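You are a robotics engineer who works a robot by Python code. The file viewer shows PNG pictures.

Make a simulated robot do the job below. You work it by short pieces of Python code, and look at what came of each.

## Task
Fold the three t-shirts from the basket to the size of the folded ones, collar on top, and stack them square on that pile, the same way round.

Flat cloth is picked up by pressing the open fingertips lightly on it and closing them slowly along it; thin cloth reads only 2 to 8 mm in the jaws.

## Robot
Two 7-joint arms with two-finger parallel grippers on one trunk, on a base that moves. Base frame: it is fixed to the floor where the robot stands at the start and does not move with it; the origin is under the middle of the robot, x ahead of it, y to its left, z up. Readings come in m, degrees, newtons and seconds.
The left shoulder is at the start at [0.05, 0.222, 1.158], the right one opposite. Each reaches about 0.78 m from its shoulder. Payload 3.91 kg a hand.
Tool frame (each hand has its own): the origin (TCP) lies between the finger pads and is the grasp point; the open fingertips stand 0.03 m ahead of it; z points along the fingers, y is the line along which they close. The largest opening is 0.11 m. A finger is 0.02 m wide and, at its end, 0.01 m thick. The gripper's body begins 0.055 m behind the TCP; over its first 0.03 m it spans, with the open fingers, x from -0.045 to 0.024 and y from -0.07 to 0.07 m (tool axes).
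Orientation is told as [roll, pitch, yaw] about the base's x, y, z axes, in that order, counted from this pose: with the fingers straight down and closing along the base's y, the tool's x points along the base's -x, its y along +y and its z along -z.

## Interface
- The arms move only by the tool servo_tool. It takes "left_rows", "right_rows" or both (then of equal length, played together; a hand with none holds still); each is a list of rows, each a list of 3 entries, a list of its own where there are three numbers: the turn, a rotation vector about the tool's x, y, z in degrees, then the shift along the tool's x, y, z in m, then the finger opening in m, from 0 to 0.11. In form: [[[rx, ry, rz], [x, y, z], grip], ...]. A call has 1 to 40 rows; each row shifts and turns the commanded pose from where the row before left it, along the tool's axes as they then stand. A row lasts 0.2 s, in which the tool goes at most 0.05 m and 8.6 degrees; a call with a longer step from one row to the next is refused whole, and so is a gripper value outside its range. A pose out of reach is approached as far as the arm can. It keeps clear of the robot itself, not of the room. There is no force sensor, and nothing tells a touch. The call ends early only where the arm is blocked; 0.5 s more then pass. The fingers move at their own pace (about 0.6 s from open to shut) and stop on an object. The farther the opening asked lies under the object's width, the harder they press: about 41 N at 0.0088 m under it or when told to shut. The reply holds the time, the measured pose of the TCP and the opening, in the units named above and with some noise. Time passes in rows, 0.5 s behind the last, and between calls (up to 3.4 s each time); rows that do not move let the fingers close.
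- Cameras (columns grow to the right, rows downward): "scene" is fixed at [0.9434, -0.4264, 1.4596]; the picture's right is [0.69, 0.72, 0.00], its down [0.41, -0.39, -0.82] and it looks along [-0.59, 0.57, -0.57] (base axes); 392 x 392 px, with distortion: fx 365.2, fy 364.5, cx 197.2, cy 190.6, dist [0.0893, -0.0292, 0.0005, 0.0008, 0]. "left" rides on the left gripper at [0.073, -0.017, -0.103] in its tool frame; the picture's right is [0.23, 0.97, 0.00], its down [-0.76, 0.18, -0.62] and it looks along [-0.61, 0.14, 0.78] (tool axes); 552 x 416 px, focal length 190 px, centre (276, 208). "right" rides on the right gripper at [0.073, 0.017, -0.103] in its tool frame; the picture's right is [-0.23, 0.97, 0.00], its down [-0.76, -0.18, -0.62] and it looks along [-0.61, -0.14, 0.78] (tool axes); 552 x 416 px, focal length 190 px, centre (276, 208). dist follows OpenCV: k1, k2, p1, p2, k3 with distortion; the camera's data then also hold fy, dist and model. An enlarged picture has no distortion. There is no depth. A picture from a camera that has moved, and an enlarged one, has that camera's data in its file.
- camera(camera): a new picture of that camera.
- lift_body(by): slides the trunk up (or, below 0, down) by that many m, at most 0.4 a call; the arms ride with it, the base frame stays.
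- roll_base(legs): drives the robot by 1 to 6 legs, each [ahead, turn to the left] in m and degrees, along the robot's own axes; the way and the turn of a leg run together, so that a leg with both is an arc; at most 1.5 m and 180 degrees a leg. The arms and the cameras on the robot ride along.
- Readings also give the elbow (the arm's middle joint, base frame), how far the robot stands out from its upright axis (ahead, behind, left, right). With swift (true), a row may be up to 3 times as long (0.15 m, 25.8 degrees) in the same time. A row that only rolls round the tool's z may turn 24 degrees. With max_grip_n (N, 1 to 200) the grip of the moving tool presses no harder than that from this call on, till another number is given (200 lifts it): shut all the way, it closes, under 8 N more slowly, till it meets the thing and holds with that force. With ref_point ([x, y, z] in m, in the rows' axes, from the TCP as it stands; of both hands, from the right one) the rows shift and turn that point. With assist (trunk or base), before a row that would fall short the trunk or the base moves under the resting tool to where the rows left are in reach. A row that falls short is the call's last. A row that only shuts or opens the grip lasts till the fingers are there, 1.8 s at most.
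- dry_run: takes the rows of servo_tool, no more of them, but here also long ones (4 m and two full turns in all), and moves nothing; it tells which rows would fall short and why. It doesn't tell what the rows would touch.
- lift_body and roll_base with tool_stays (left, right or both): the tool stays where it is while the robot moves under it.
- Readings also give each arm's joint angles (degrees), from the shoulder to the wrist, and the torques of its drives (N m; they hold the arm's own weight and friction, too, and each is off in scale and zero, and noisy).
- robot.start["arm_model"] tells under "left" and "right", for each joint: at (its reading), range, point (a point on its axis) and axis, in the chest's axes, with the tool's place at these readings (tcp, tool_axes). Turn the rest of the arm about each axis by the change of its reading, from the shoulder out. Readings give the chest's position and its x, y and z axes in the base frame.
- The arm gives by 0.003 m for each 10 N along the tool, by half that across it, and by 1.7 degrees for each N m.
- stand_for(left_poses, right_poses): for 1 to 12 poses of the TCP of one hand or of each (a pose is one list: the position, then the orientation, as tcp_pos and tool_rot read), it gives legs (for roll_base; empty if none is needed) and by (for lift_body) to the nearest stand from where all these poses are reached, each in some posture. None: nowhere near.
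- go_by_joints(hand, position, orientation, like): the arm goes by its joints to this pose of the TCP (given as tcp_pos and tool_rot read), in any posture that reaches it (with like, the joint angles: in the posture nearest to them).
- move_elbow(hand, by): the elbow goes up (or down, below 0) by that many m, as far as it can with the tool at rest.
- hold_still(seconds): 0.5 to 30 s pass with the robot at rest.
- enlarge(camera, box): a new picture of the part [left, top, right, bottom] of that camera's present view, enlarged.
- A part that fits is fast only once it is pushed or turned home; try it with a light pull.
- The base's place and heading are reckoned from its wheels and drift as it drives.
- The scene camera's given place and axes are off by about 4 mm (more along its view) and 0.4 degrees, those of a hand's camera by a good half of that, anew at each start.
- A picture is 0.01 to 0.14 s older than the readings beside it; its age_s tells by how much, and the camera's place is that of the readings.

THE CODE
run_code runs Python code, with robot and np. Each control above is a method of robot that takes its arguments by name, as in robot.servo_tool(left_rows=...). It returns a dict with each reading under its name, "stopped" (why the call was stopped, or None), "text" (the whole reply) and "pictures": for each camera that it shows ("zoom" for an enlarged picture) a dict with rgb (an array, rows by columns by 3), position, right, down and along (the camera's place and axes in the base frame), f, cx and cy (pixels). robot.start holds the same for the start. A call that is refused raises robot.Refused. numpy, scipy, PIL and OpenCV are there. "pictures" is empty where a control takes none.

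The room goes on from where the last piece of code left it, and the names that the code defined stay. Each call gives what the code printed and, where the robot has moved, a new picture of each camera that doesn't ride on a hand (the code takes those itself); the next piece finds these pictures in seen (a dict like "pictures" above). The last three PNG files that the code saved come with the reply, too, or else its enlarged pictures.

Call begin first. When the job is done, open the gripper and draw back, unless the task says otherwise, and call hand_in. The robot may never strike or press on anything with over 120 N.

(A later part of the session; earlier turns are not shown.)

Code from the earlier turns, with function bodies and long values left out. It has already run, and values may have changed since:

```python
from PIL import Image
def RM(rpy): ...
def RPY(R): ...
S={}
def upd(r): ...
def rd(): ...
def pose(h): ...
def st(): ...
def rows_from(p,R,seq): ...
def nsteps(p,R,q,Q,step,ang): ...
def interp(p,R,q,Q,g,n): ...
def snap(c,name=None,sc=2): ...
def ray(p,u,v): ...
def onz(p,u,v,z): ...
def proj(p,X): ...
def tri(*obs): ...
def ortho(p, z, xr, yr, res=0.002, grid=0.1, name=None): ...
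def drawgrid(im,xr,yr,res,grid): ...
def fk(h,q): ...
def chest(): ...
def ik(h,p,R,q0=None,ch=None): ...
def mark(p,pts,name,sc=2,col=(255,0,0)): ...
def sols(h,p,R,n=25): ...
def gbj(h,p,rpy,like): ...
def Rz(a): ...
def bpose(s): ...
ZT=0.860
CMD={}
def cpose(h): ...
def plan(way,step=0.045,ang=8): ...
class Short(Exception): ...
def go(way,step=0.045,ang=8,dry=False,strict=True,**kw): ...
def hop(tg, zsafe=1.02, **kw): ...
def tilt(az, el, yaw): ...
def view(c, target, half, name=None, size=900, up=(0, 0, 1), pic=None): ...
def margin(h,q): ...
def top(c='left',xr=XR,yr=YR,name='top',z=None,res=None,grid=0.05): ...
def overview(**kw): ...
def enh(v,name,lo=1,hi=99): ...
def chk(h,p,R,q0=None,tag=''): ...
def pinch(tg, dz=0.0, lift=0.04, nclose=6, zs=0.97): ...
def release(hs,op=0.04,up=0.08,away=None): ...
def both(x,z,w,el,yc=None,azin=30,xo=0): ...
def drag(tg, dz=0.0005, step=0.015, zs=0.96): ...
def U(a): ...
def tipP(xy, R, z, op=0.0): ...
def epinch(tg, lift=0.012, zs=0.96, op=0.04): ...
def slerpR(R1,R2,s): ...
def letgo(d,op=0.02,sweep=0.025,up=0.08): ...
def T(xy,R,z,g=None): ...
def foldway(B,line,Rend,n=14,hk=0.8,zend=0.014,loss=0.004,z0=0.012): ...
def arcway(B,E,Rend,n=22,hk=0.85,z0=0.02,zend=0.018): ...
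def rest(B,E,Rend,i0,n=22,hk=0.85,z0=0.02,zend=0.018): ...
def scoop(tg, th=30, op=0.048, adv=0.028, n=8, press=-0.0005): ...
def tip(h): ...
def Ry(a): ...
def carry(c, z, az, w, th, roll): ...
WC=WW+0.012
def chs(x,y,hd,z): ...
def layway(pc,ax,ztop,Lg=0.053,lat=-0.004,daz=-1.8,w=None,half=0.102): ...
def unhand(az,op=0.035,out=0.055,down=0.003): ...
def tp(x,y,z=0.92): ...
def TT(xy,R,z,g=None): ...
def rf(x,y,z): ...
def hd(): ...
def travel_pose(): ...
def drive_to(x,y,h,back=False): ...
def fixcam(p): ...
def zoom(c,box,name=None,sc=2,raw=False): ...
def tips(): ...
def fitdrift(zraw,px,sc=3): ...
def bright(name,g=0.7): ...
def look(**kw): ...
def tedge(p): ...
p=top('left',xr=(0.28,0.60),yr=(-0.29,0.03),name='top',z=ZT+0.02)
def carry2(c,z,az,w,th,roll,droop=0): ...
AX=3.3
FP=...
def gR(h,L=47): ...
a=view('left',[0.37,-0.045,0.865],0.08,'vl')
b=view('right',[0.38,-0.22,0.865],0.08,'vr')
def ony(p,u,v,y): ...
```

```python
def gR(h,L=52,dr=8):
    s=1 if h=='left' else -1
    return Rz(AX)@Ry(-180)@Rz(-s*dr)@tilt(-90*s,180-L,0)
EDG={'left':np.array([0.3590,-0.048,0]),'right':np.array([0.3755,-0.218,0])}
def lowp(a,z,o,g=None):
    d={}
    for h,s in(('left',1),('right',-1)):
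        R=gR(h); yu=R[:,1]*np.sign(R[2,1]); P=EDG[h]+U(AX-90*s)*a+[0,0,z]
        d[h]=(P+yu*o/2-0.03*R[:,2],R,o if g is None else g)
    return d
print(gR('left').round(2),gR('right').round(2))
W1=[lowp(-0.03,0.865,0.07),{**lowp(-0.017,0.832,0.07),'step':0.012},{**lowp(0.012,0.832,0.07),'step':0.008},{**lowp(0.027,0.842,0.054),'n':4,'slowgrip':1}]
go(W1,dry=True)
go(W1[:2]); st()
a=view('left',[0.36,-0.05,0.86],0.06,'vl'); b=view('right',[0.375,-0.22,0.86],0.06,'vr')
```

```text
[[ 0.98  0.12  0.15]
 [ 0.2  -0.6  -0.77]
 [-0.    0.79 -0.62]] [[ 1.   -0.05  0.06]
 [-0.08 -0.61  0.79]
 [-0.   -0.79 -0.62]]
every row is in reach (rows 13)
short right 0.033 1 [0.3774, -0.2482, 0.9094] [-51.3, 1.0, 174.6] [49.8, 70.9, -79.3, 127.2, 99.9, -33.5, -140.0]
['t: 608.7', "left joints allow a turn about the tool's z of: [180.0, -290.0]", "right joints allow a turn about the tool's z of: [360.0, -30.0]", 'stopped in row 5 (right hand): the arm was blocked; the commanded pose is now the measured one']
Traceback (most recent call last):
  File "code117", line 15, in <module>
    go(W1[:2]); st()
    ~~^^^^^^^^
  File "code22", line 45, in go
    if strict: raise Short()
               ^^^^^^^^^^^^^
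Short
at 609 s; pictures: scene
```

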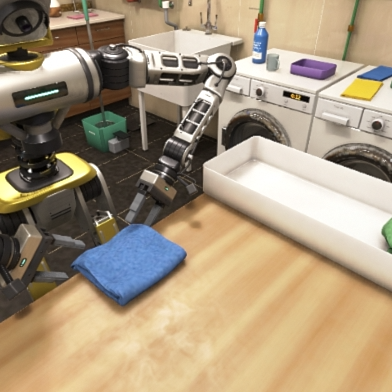

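```python
st()
for h in('left','right'):
    P,R=pose(h); yu=R[:,1]*np.sign(R[2,1]); print(h,'low tip',(P+0.03*R[:,2]-yu*0.035).round(4))
a=view('left',[0.36,-0.03,0.86],0.07,'vl'); b=view('right',[0.375,-0.24,0.86],0.07,'vr')
c=view('scene',[0.38,-0.25,0.88],0.10,'sc')
```

```text
t 608.7 base [0.0609, -0.1295, 0.3] chest [0.059, -0.1266, 1.1771] stopped stopped in row 5 (right hand): the arm was blocked; the commanded pose is now the measured one
  left [0.3572, -0.0278, 0.8885] [51.9, 0.3, -168.9] 0.0701 J [78.1, 65.7, -119.3, 131.3, 72.8, -13.4, -107.9] elb [0.2412, 0.3589, 1.1389]
  right [0.3774, -0.2482, 0.9094] [-51.3, 1.0, 174.6] 0.0687 J [49.8, 70.9, -79.3, 127.2, 99.9, -33.5, -140.0] elb [0.201, -0.6208, 1.1044]
left low tip [ 0.3578 -0.0297  0.8424]
right low tip [ 0.3783 -0.2468  0.8633]
at 609 s; pictures: vl.png, vr.png, sc.png
```

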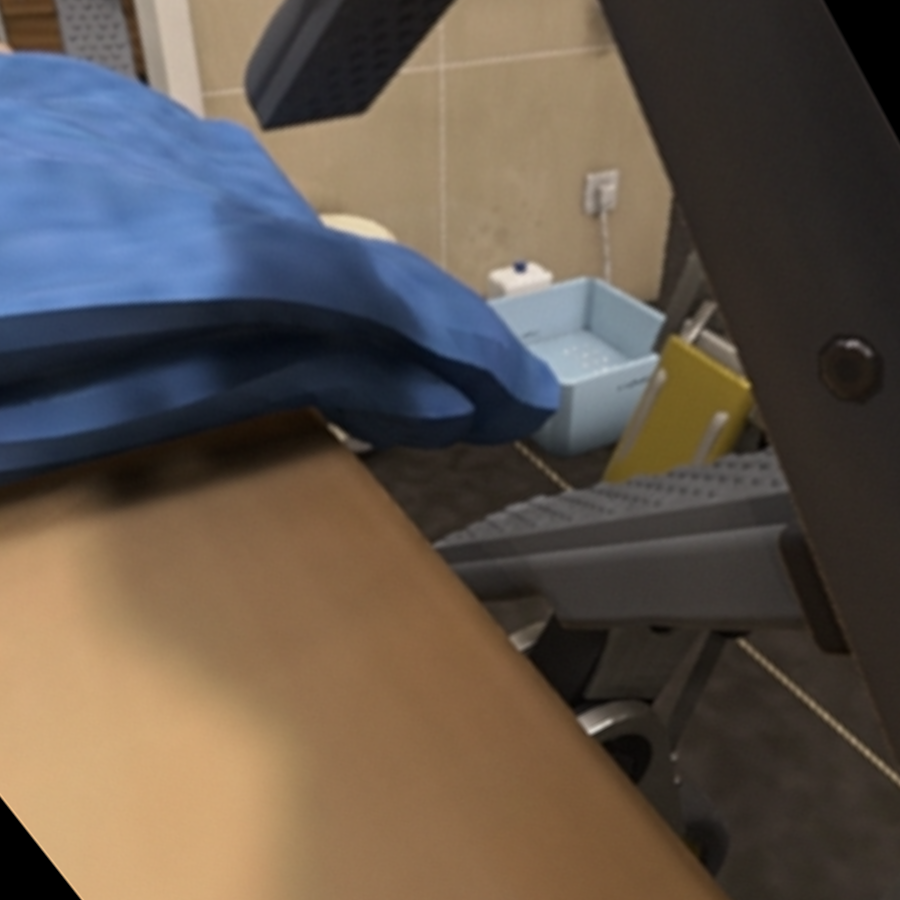

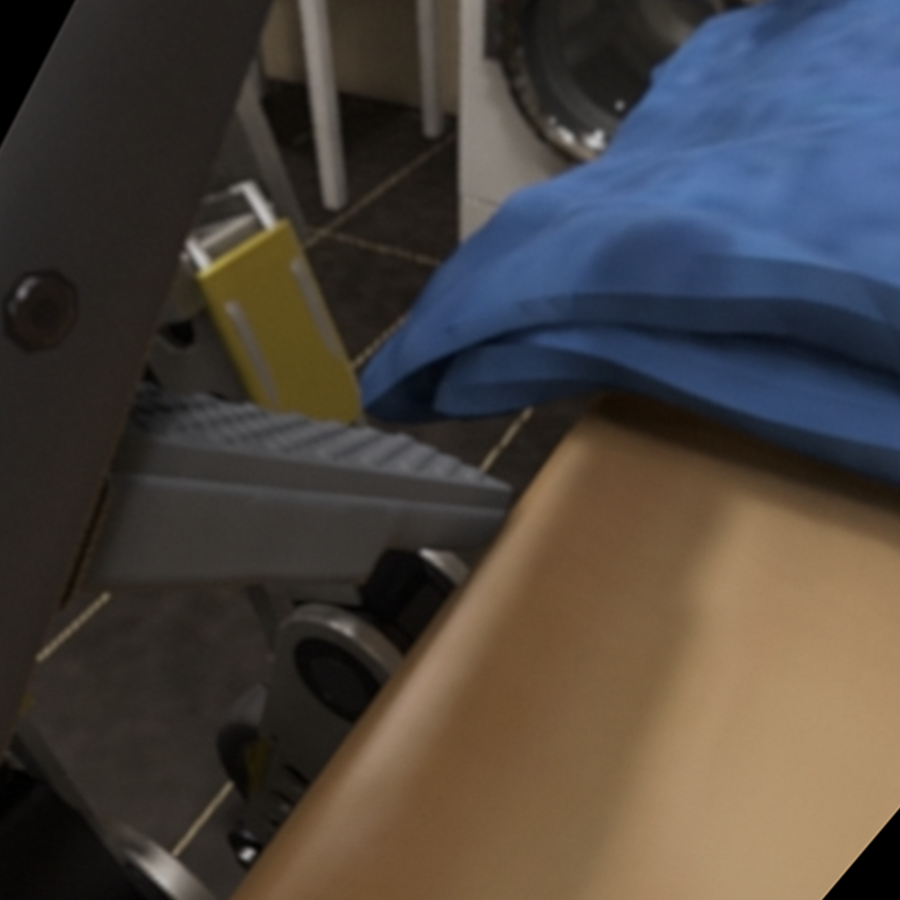

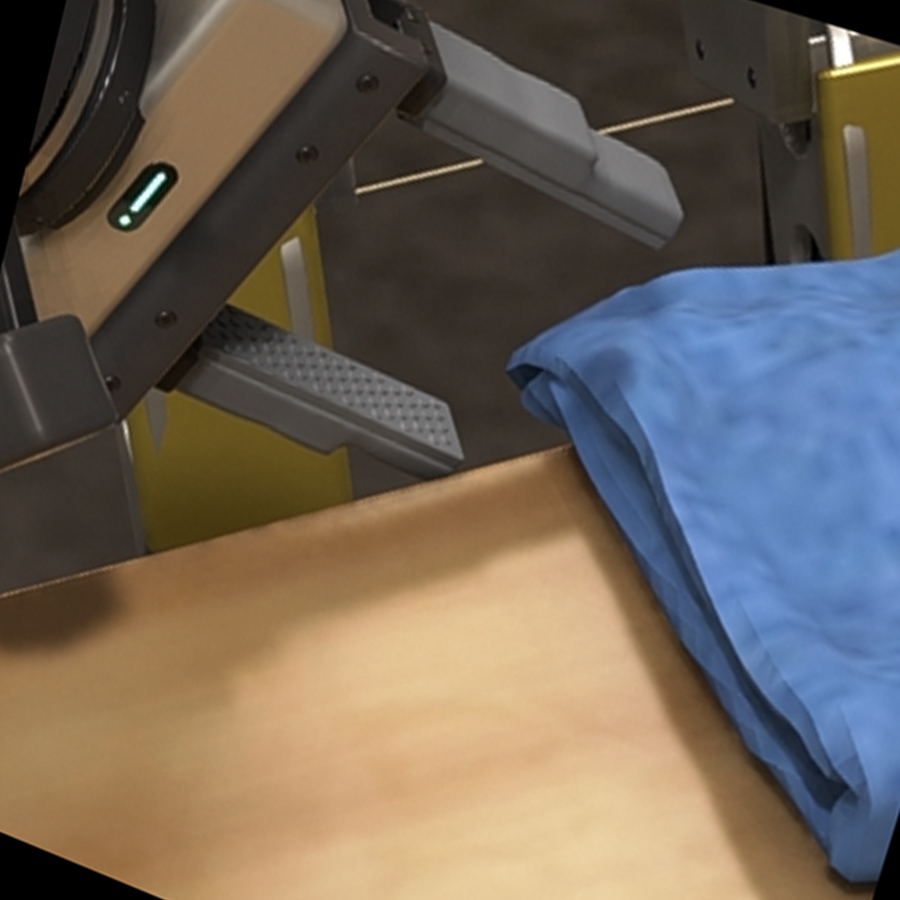

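```python
EDG['right'][0]-=0.005; EDG['left'][0]-=0.001
d=lowp(-0.029,0.866,0.07)
go([{'right':d['right']},{'right':lowp(-0.022,0.850,0.07)['right'],'step':0.005},{**lowp(-0.017,0.833,0.07),'step':0.006}]); st()
a=view('left',[0.36,-0.04,0.855],0.06,'vl'); b=view('right',[0.375,-0.225,0.855],0.06,'vr')
```

```text
t 610.9 base [0.0608, -0.1297, 0.3] chest [0.0586, -0.1263, 1.1763] stopped None
  left [0.3545, -0.0302, 0.8795] [52.2, -0.3, -168.9] 0.0701 J [76.5, 64.6, -119.8, 129.9, 72.1, -11.8, -108.1] elb [0.2432, 0.3598, 1.1336]
  right [0.3717, -0.2378, 0.8771] [-52.2, 0.5, 175.5] 0.0695 J [45.8, 67.3, -80.8, 123.7, 98.7, -30.7, -143.5] elb [0.2113, -0.6126, 1.0874]
at 611 s; pictures: scene, vl.png, vr.png
```

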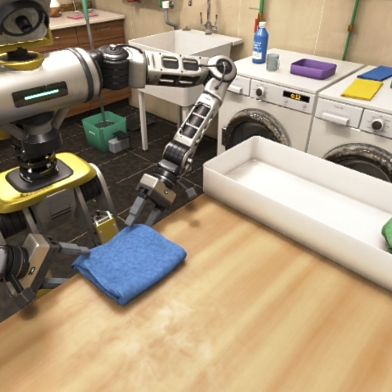

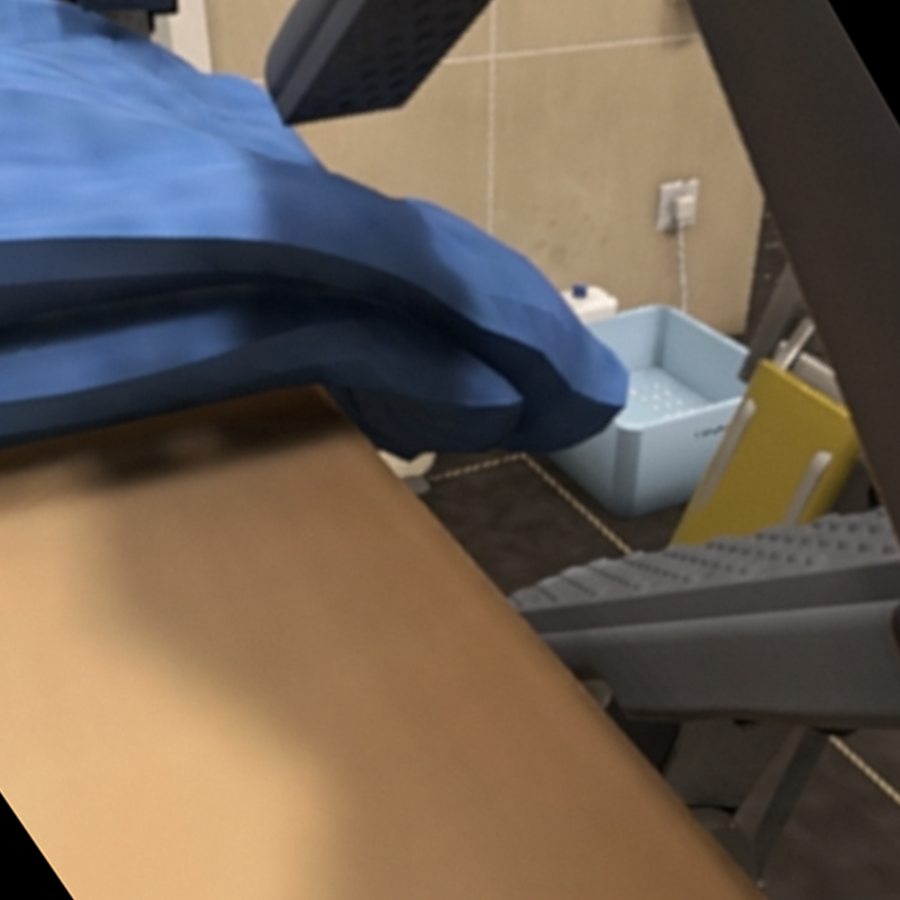

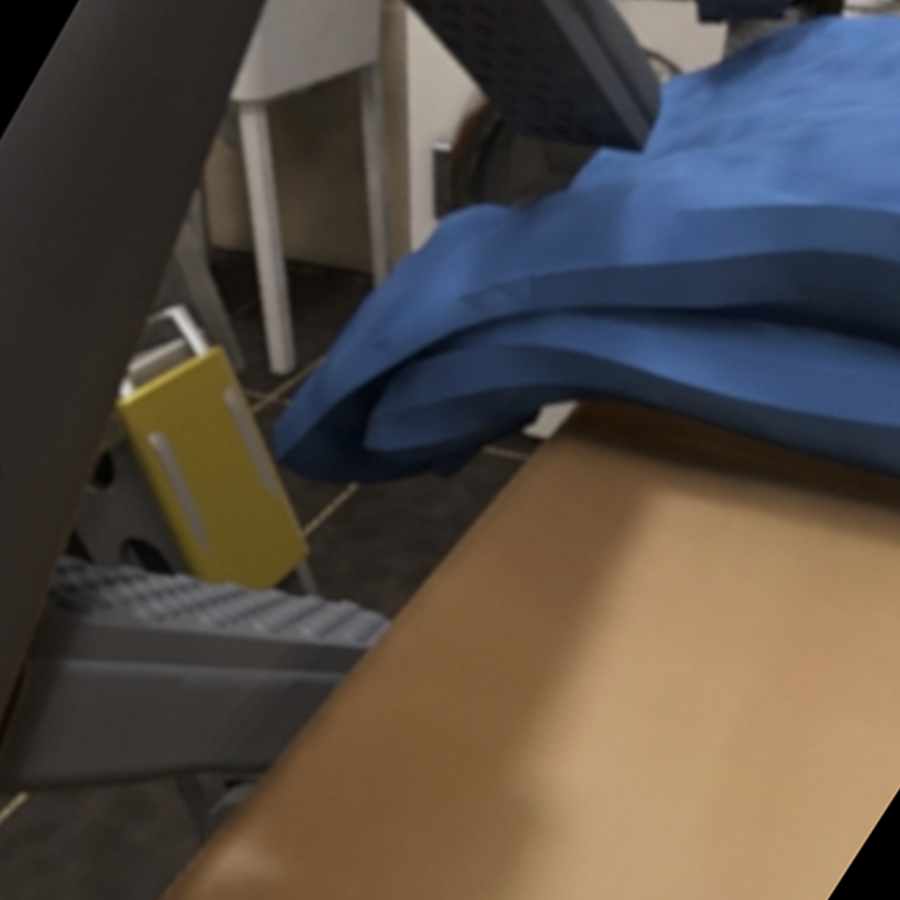

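```python
go([{**lowp(-0.008,0.829,0.072),'step':0.006},{**lowp(0.016,0.829,0.072),'step':0.007},{**lowp(0.028,0.840,0.056),'n':4,'slowgrip':1}]); st()
a=view('left',[0.36,-0.06,0.86],0.06,'vl'); b=view('right',[0.375,-0.205,0.86],0.06,'vr')
c=view('scene',[0.39,-0.14,0.87],0.14,'sc')
```

```text
t 613.5 base [0.0608, -0.1297, 0.3] chest [0.06, -0.1265, 1.1778] stopped None
  left [0.3582, -0.0691, 0.8805] [52.1, -0.6, -169.0] 0.0562 J [65.3, 58.2, -106.5, 129.5, 54.8, -19.1, -89.9] elb [0.2634, 0.341, 1.1018]
  right [0.3695, -0.1961, 0.8782] [-52.2, 0.5, 175.5] 0.0561 J [48.3, 60.3, -84.0, 124.7, 84.6, -29.7, -127.6] elb [0.2344, -0.5982, 1.0684]
at 614 s; pictures: scene, vl.png, vr.png, sc.png
```

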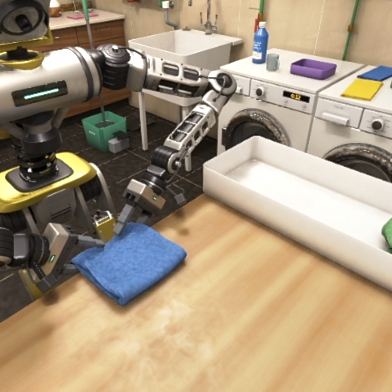

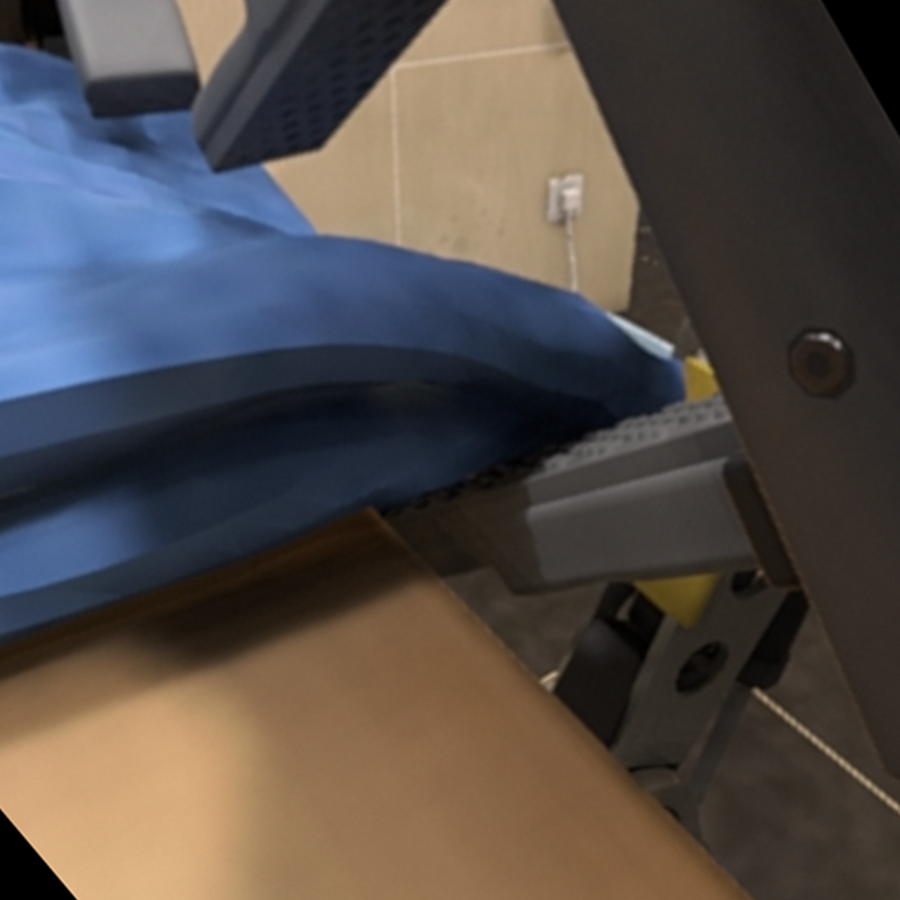

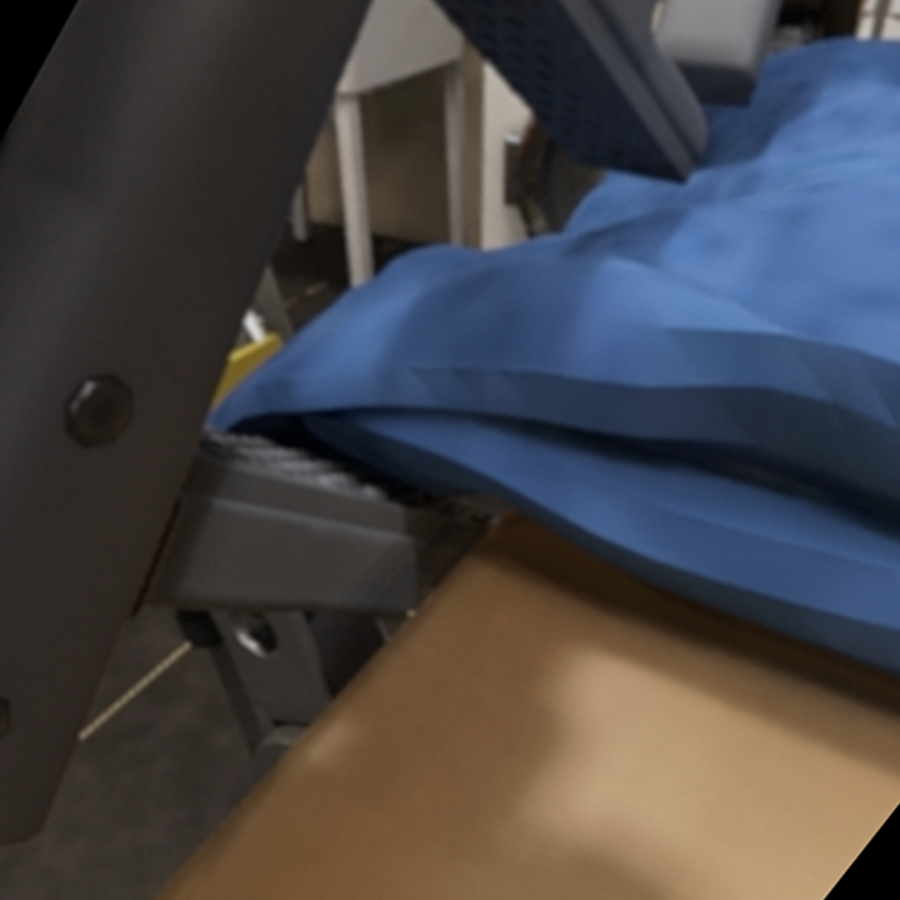

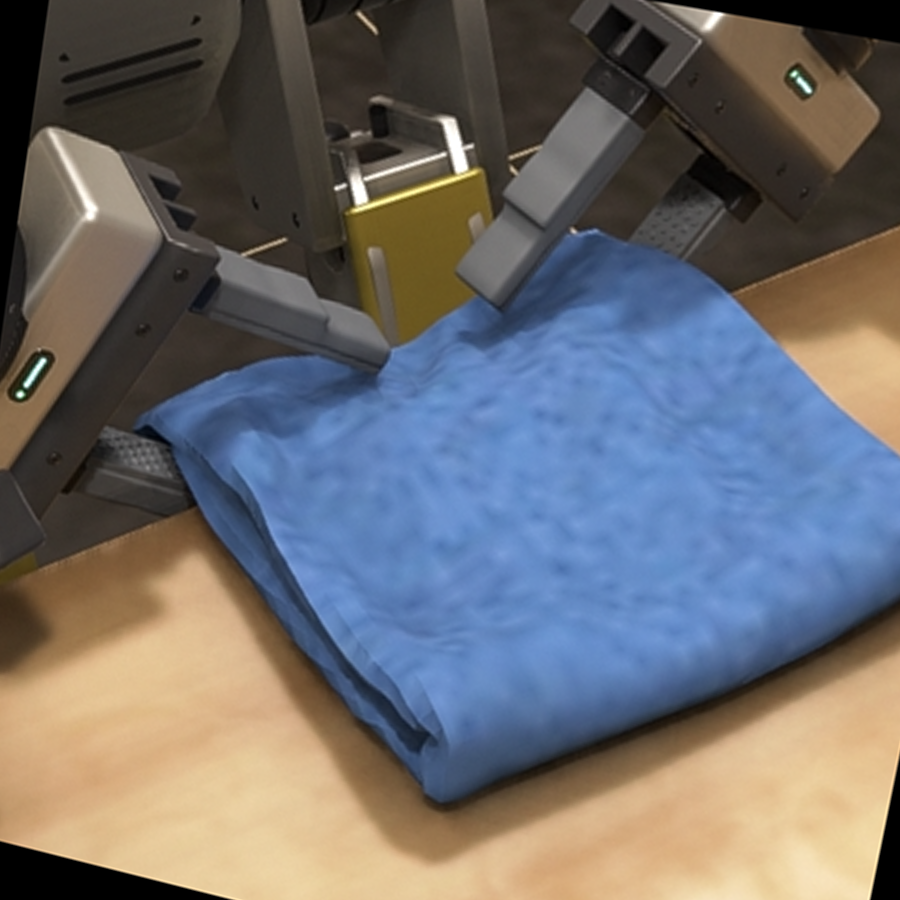

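```python
go([{**lowp(0.028,0.853,0.030),'n':4,'slowgrip':1},{**lowp(0.028,0.858,0.006,0.0),'n':5,'slowgrip':1},{'left':(None,),'right':(None,),'n':3}])
print(S['left_grip_width'],S['right_grip_width'],tip('left'),tip('right'))
go([{h:(cpose(h)[0]+[0,0,0.03],) for h in('left','right')}],step=0.01); st()
a=view('left',[0.37,-0.07,0.885],0.06,'vl'); b=view('right',[0.38,-0.195,0.885],0.06,'vr')
c=view('scene',[0.41,-0.14,0.88],0.14,'sc')
```

```text
0.0067 0.0072 [ 0.36   -0.0778  0.8604] [ 0.369  -0.1882  0.8604]
t 617.2 base [0.0608, -0.1297, 0.3] chest [0.059, -0.1252, 1.178] stopped None
  left [0.3548, -0.0579, 0.9085] [52.5, -0.2, -169.1] 0.0066 J [71.3, 62.4, -108.4, 133.9, 61.4, -19.7, -93.4] elb [0.2549, 0.3513, 1.1199]
  right [0.3678, -0.2105, 0.9081] [-52.5, 0.3, 175.7] 0.0068 J [50.0, 64.7, -81.4, 128.5, 89.9, -31.9, -129.4] elb [0.2236, -0.6091, 1.0876]
at 617 s; pictures: scene, vl.png, vr.png, sc.png
```

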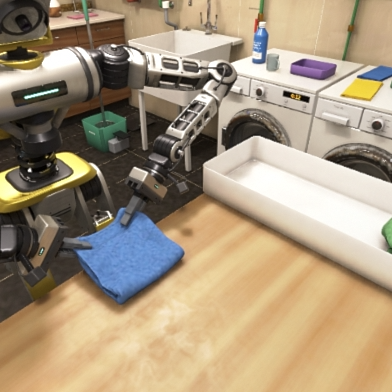

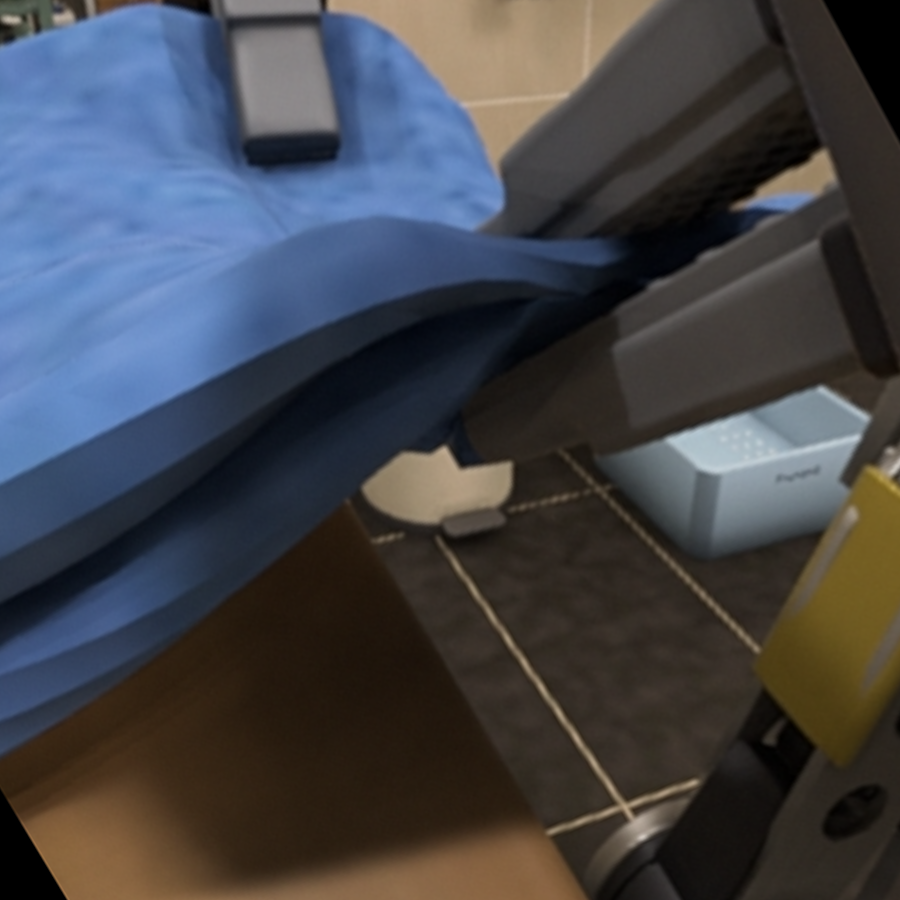

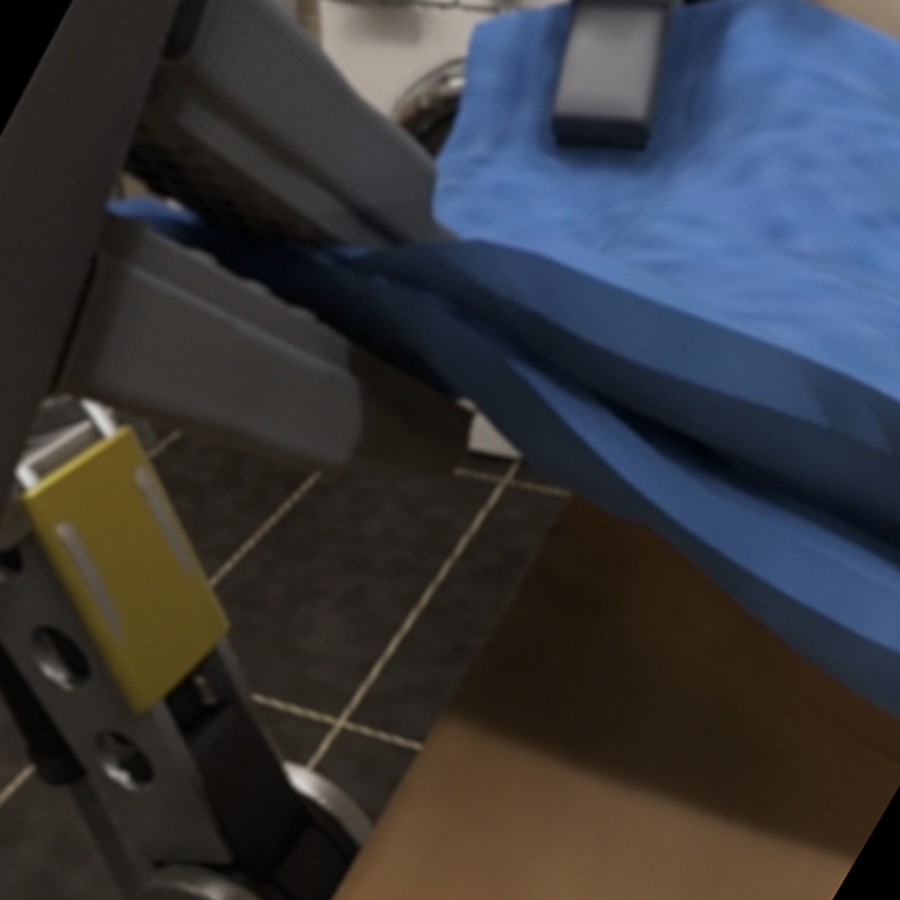

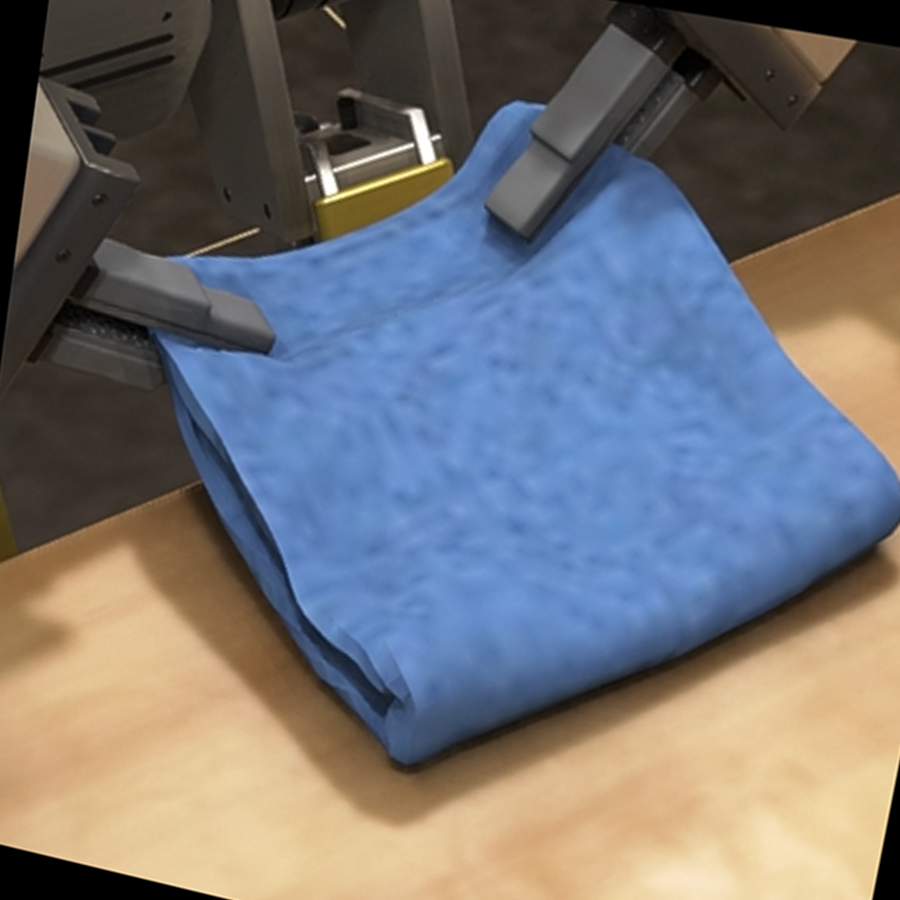

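```python
WB=0.113
FP=[(0.375,0.93,120,158,8),(0.41,0.985,104,128,13),(0.47,1.03,84,96,16),(0.52,1.07,66,66,10),(0.54,1.11,58,45,5)]
way=[carry2([x,-0.133+(x-0.365)*0.058],z,AX,WB,th,ro,dr) for x,z,th,ro,dr in FP]
go(way,step=0.018,ang=5.5,dry=True)
go(way[:3],step=0.018,ang=5.5); st()
c=view('scene',[0.48,-0.13,0.96],0.17,'sc')
```

```text
every row is in reach (rows 29)
t 621.3 base [0.0608, -0.1297, 0.3] chest [0.06, -0.1267, 1.1759] stopped None
  left [0.4591, -0.0455, 1.0371] [27.4, -73.2, -107.7] 0.0061 J [67.6, 64.4, -82.3, 119.0, 143.9, -25.8, -81.1] elb [0.2474, 0.3558, 1.1202]
  right [0.4708, -0.2104, 1.0372] [-28.1, -73.2, 114.7] 0.0067 J [63.2, 61.1, -75.4, 111.8, 145.0, -37.2, -84.3] elb [0.2571, -0.5983, 1.1067]
at 622 s; pictures: scene, sc.png
```

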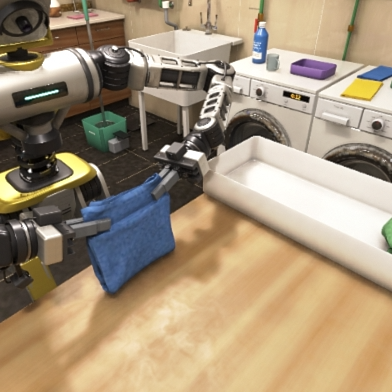

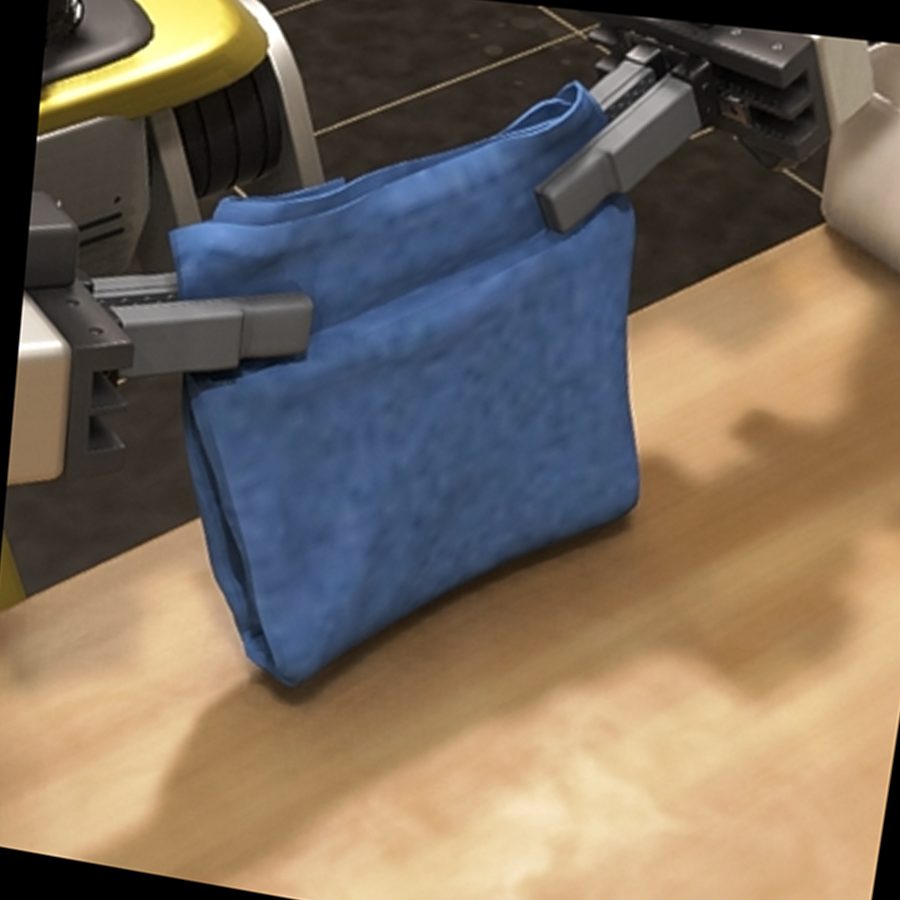

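```python
go(way[3:],step=0.018,ang=5.5); st()
c=view('scene',[0.53,-0.12,1.04],0.17,'sc')
a=view('left',[0.50,-0.12,1.04],0.12,'vl'); b=view('right',[0.50,-0.12,1.04],0.12,'vr')
```

```text
t 627.7 base [0.0608, -0.1297, 0.3] chest [0.0602, -0.1268, 1.1814] stopped None
  left [0.5272, -0.0437, 1.1217] [-53.2, -44.8, -4.1] 0.0064 J [115.0, 56.3, -116.1, 114.7, 135.8, -19.0, -0.2] elb [0.2748, 0.3339, 1.2509]
  right [0.5327, -0.2041, 1.1234] [52.7, -44.9, 11.2] 0.0066 J [100.4, 55.9, -98.8, 108.7, 134.1, -30.7, -5.0] elb [0.2935, -0.5804, 1.212]
at 630 s; pictures: scene, sc.png, vl.png, vr.png
```

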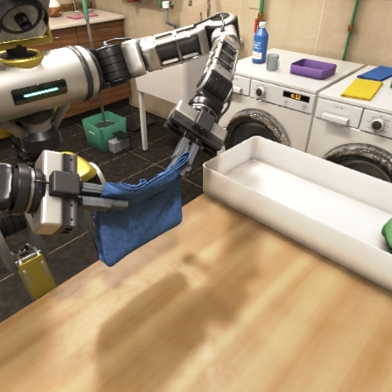

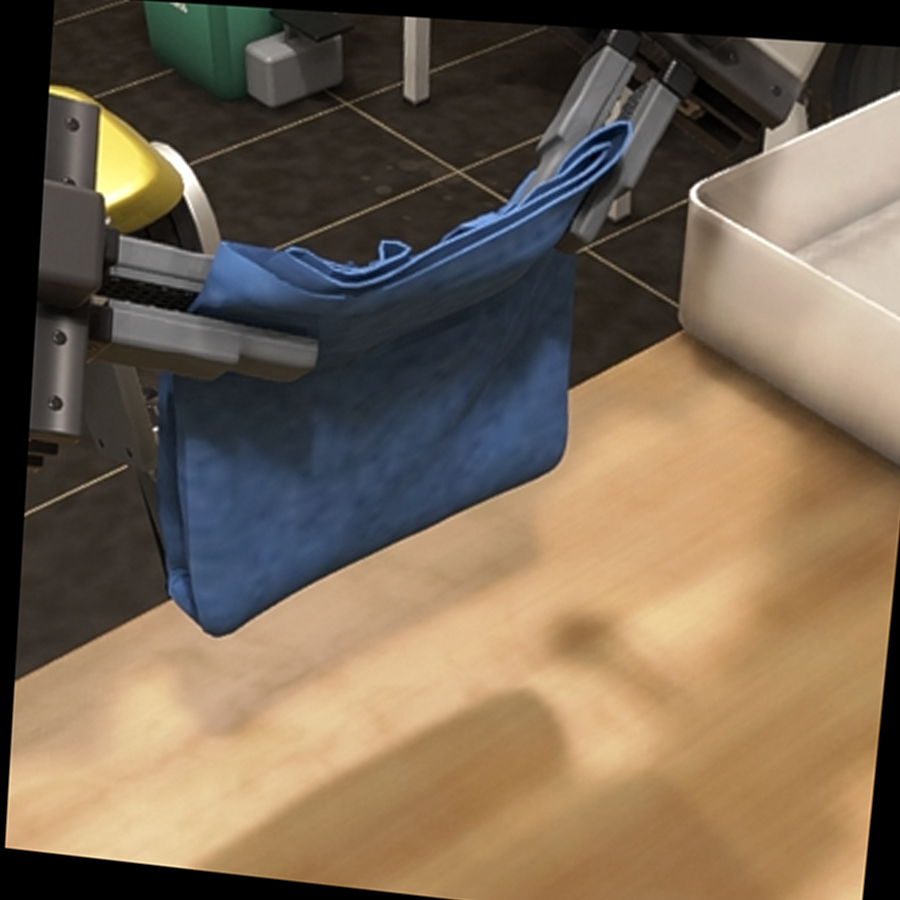

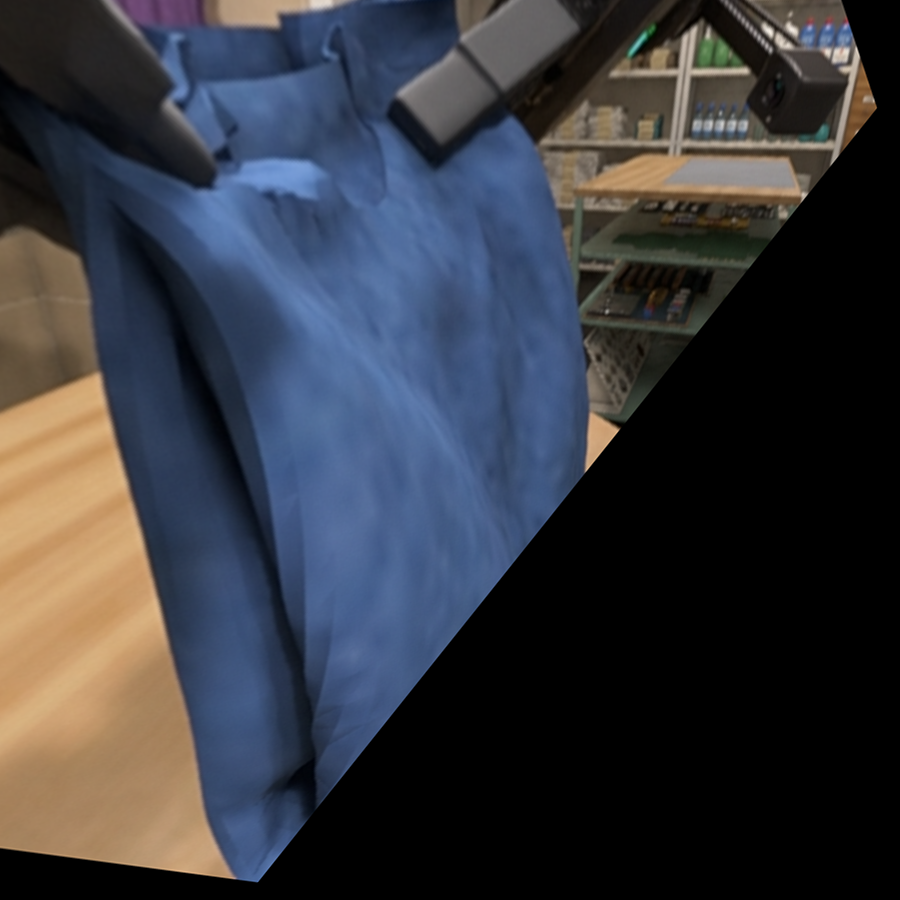

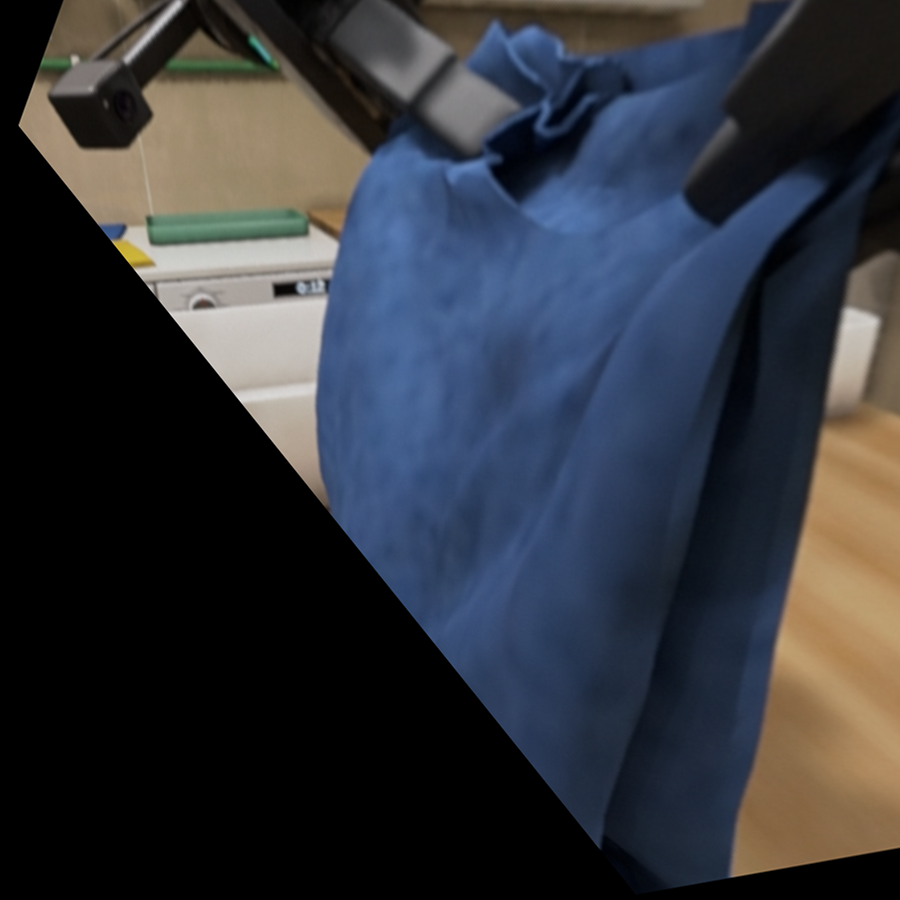

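```python
r=upd(robot.lift_body(by=0.058)); CMD.clear()
print([l for l in r['text'].split('\n') if 'stands' in l])
r=upd(robot.roll_base(legs=[[-0.063,0],[0,-70.3],[0.745,0]])); CMD.clear(); st()
print([l for l in r['text'].split('\n') if 'stands' in l])
r=upd(robot.move_elbow(hand='right',by=-0.08)); CMD.clear(); st()
print([l for l in r['text'].split('\n') if 'stands' in l])
snap('left'); 
```

```text
['stands out: [0.513, 0.293, 0.529, 0.523]']
t 640.0 base [0.2386, -0.8165, -70.6] chest [0.2394, -0.8177, 1.2352] stopped None
  left [0.4745, -1.2306, 1.1808] [-53.2, -44.6, -74.5] 0.0064 J [117.5, 56.1, -118.4, 114.8, 138.5, -18.7, -1.6] elb [0.7471, -0.8688, 1.3109]
  right [0.3248, -1.2902, 1.1807] [53.1, -44.9, -59.6] 0.0067 J [102.3, 55.6, -100.5, 108.5, 136.0, -30.3, -5.9] elb [-0.115, -1.1898, 1.2721]
['stands out: [0.513, 0.293, 0.53, 0.522]']
t 641.5 base [0.2387, -0.8169, -70.6] chest [0.2392, -0.8181, 1.2366] stopped None
  left [0.4731, -1.2309, 1.1808] [-53.4, -44.6, -74.4] 0.0066 J [117.1, 56.0, -118.1, 114.9, 138.3, -18.4, -1.5] elb [0.7434, -0.8697, 1.3107]
  right [0.3271, -1.2888, 1.1791] [53.3, -44.9, -59.5] 0.0067 J [74.3, 53.2, -65.5, 108.4, 112.4, -44.0, 9.0] elb [-0.107, -1.1909, 1.1938]
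['stands out: [0.513, 0.293, 0.529, 0.52]']
at 642 s; pictures: scene
```

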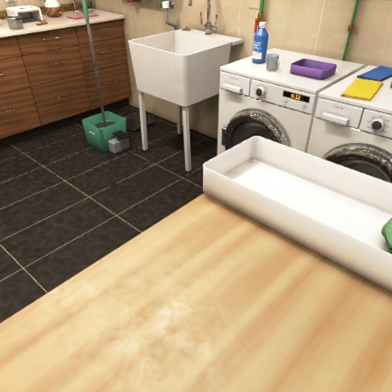

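```python
r=upd(robot.roll_base(legs=[[0,75.5],[0.11,0]])); CMD.clear(); st()
print(tip('left'),tip('right'))
go(carry([0.72,-0.60],1.15,5,WB,54,30),step=0.02,ang=5,dry=True)
```

```text
t 646.4 base [0.3482, -0.8073, 5.1] chest [0.3471, -0.808, 1.2364] stopped None
  left [0.8039, -0.6841, 1.1796] [-53.6, -44.7, 1.3] 0.0066 J [116.5, 56.1, -117.5, 114.9, 138.4, -18.6, -1.9] elb [0.5192, -0.3308, 1.3082]
  right [0.8261, -0.8407, 1.1788] [53.2, -44.7, 16.1] 0.0067 J [74.4, 53.3, -65.6, 108.5, 112.0, -44.0, 9.5] elb [0.6237, -1.2371, 1.1898]
[ 0.817  -0.708   1.1669] [ 0.8316 -0.8141  1.166 ]
every row is in reach (rows 10)
at 647 s; pictures: scene
```

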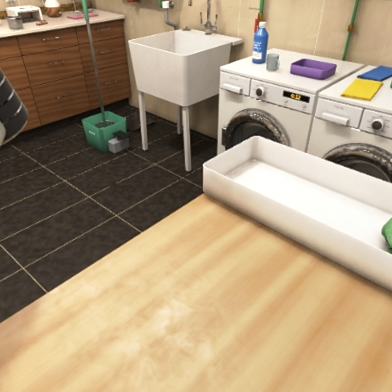

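```python
go(carry([0.71,-0.60],1.12,5,WB,54,28),step=0.02,ang=5); st()
pl=top('left',xr=(0.62,0.98),yr=(-0.72,-0.36),z=0.90,name='tl'); pr=top('right',xr=(0.62,0.98),yr=(-0.72,-0.36),z=0.90,name='tr')
s1=snap('left'); s2=snap('right')
Image.fromarray(np.vstack([s1['rgb'],s2['rgb']])).save('both.png')
```

```text
t 651.3 base [0.3487, -0.8073, 5.1] chest [0.3465, -0.8082, 1.2361] stopped None
  left [0.6945, -0.5238, 1.1344] [-54.4, -28.3, 4.7] 0.0066 J [116.0, 93.3, -115.8, 120.0, 138.0, -52.9, -5.4] elb [0.3538, -0.2817, 1.2263]
  right [0.706, -0.6783, 1.1343] [54.3, -28.1, 5.4] 0.0067 J [77.9, 27.5, -78.6, 122.9, 57.4, -46.8, 87.5] elb [0.6979, -1.1205, 1.1817]
at 652 s; pictures: scene, tl.png, tr.png, both.png
```

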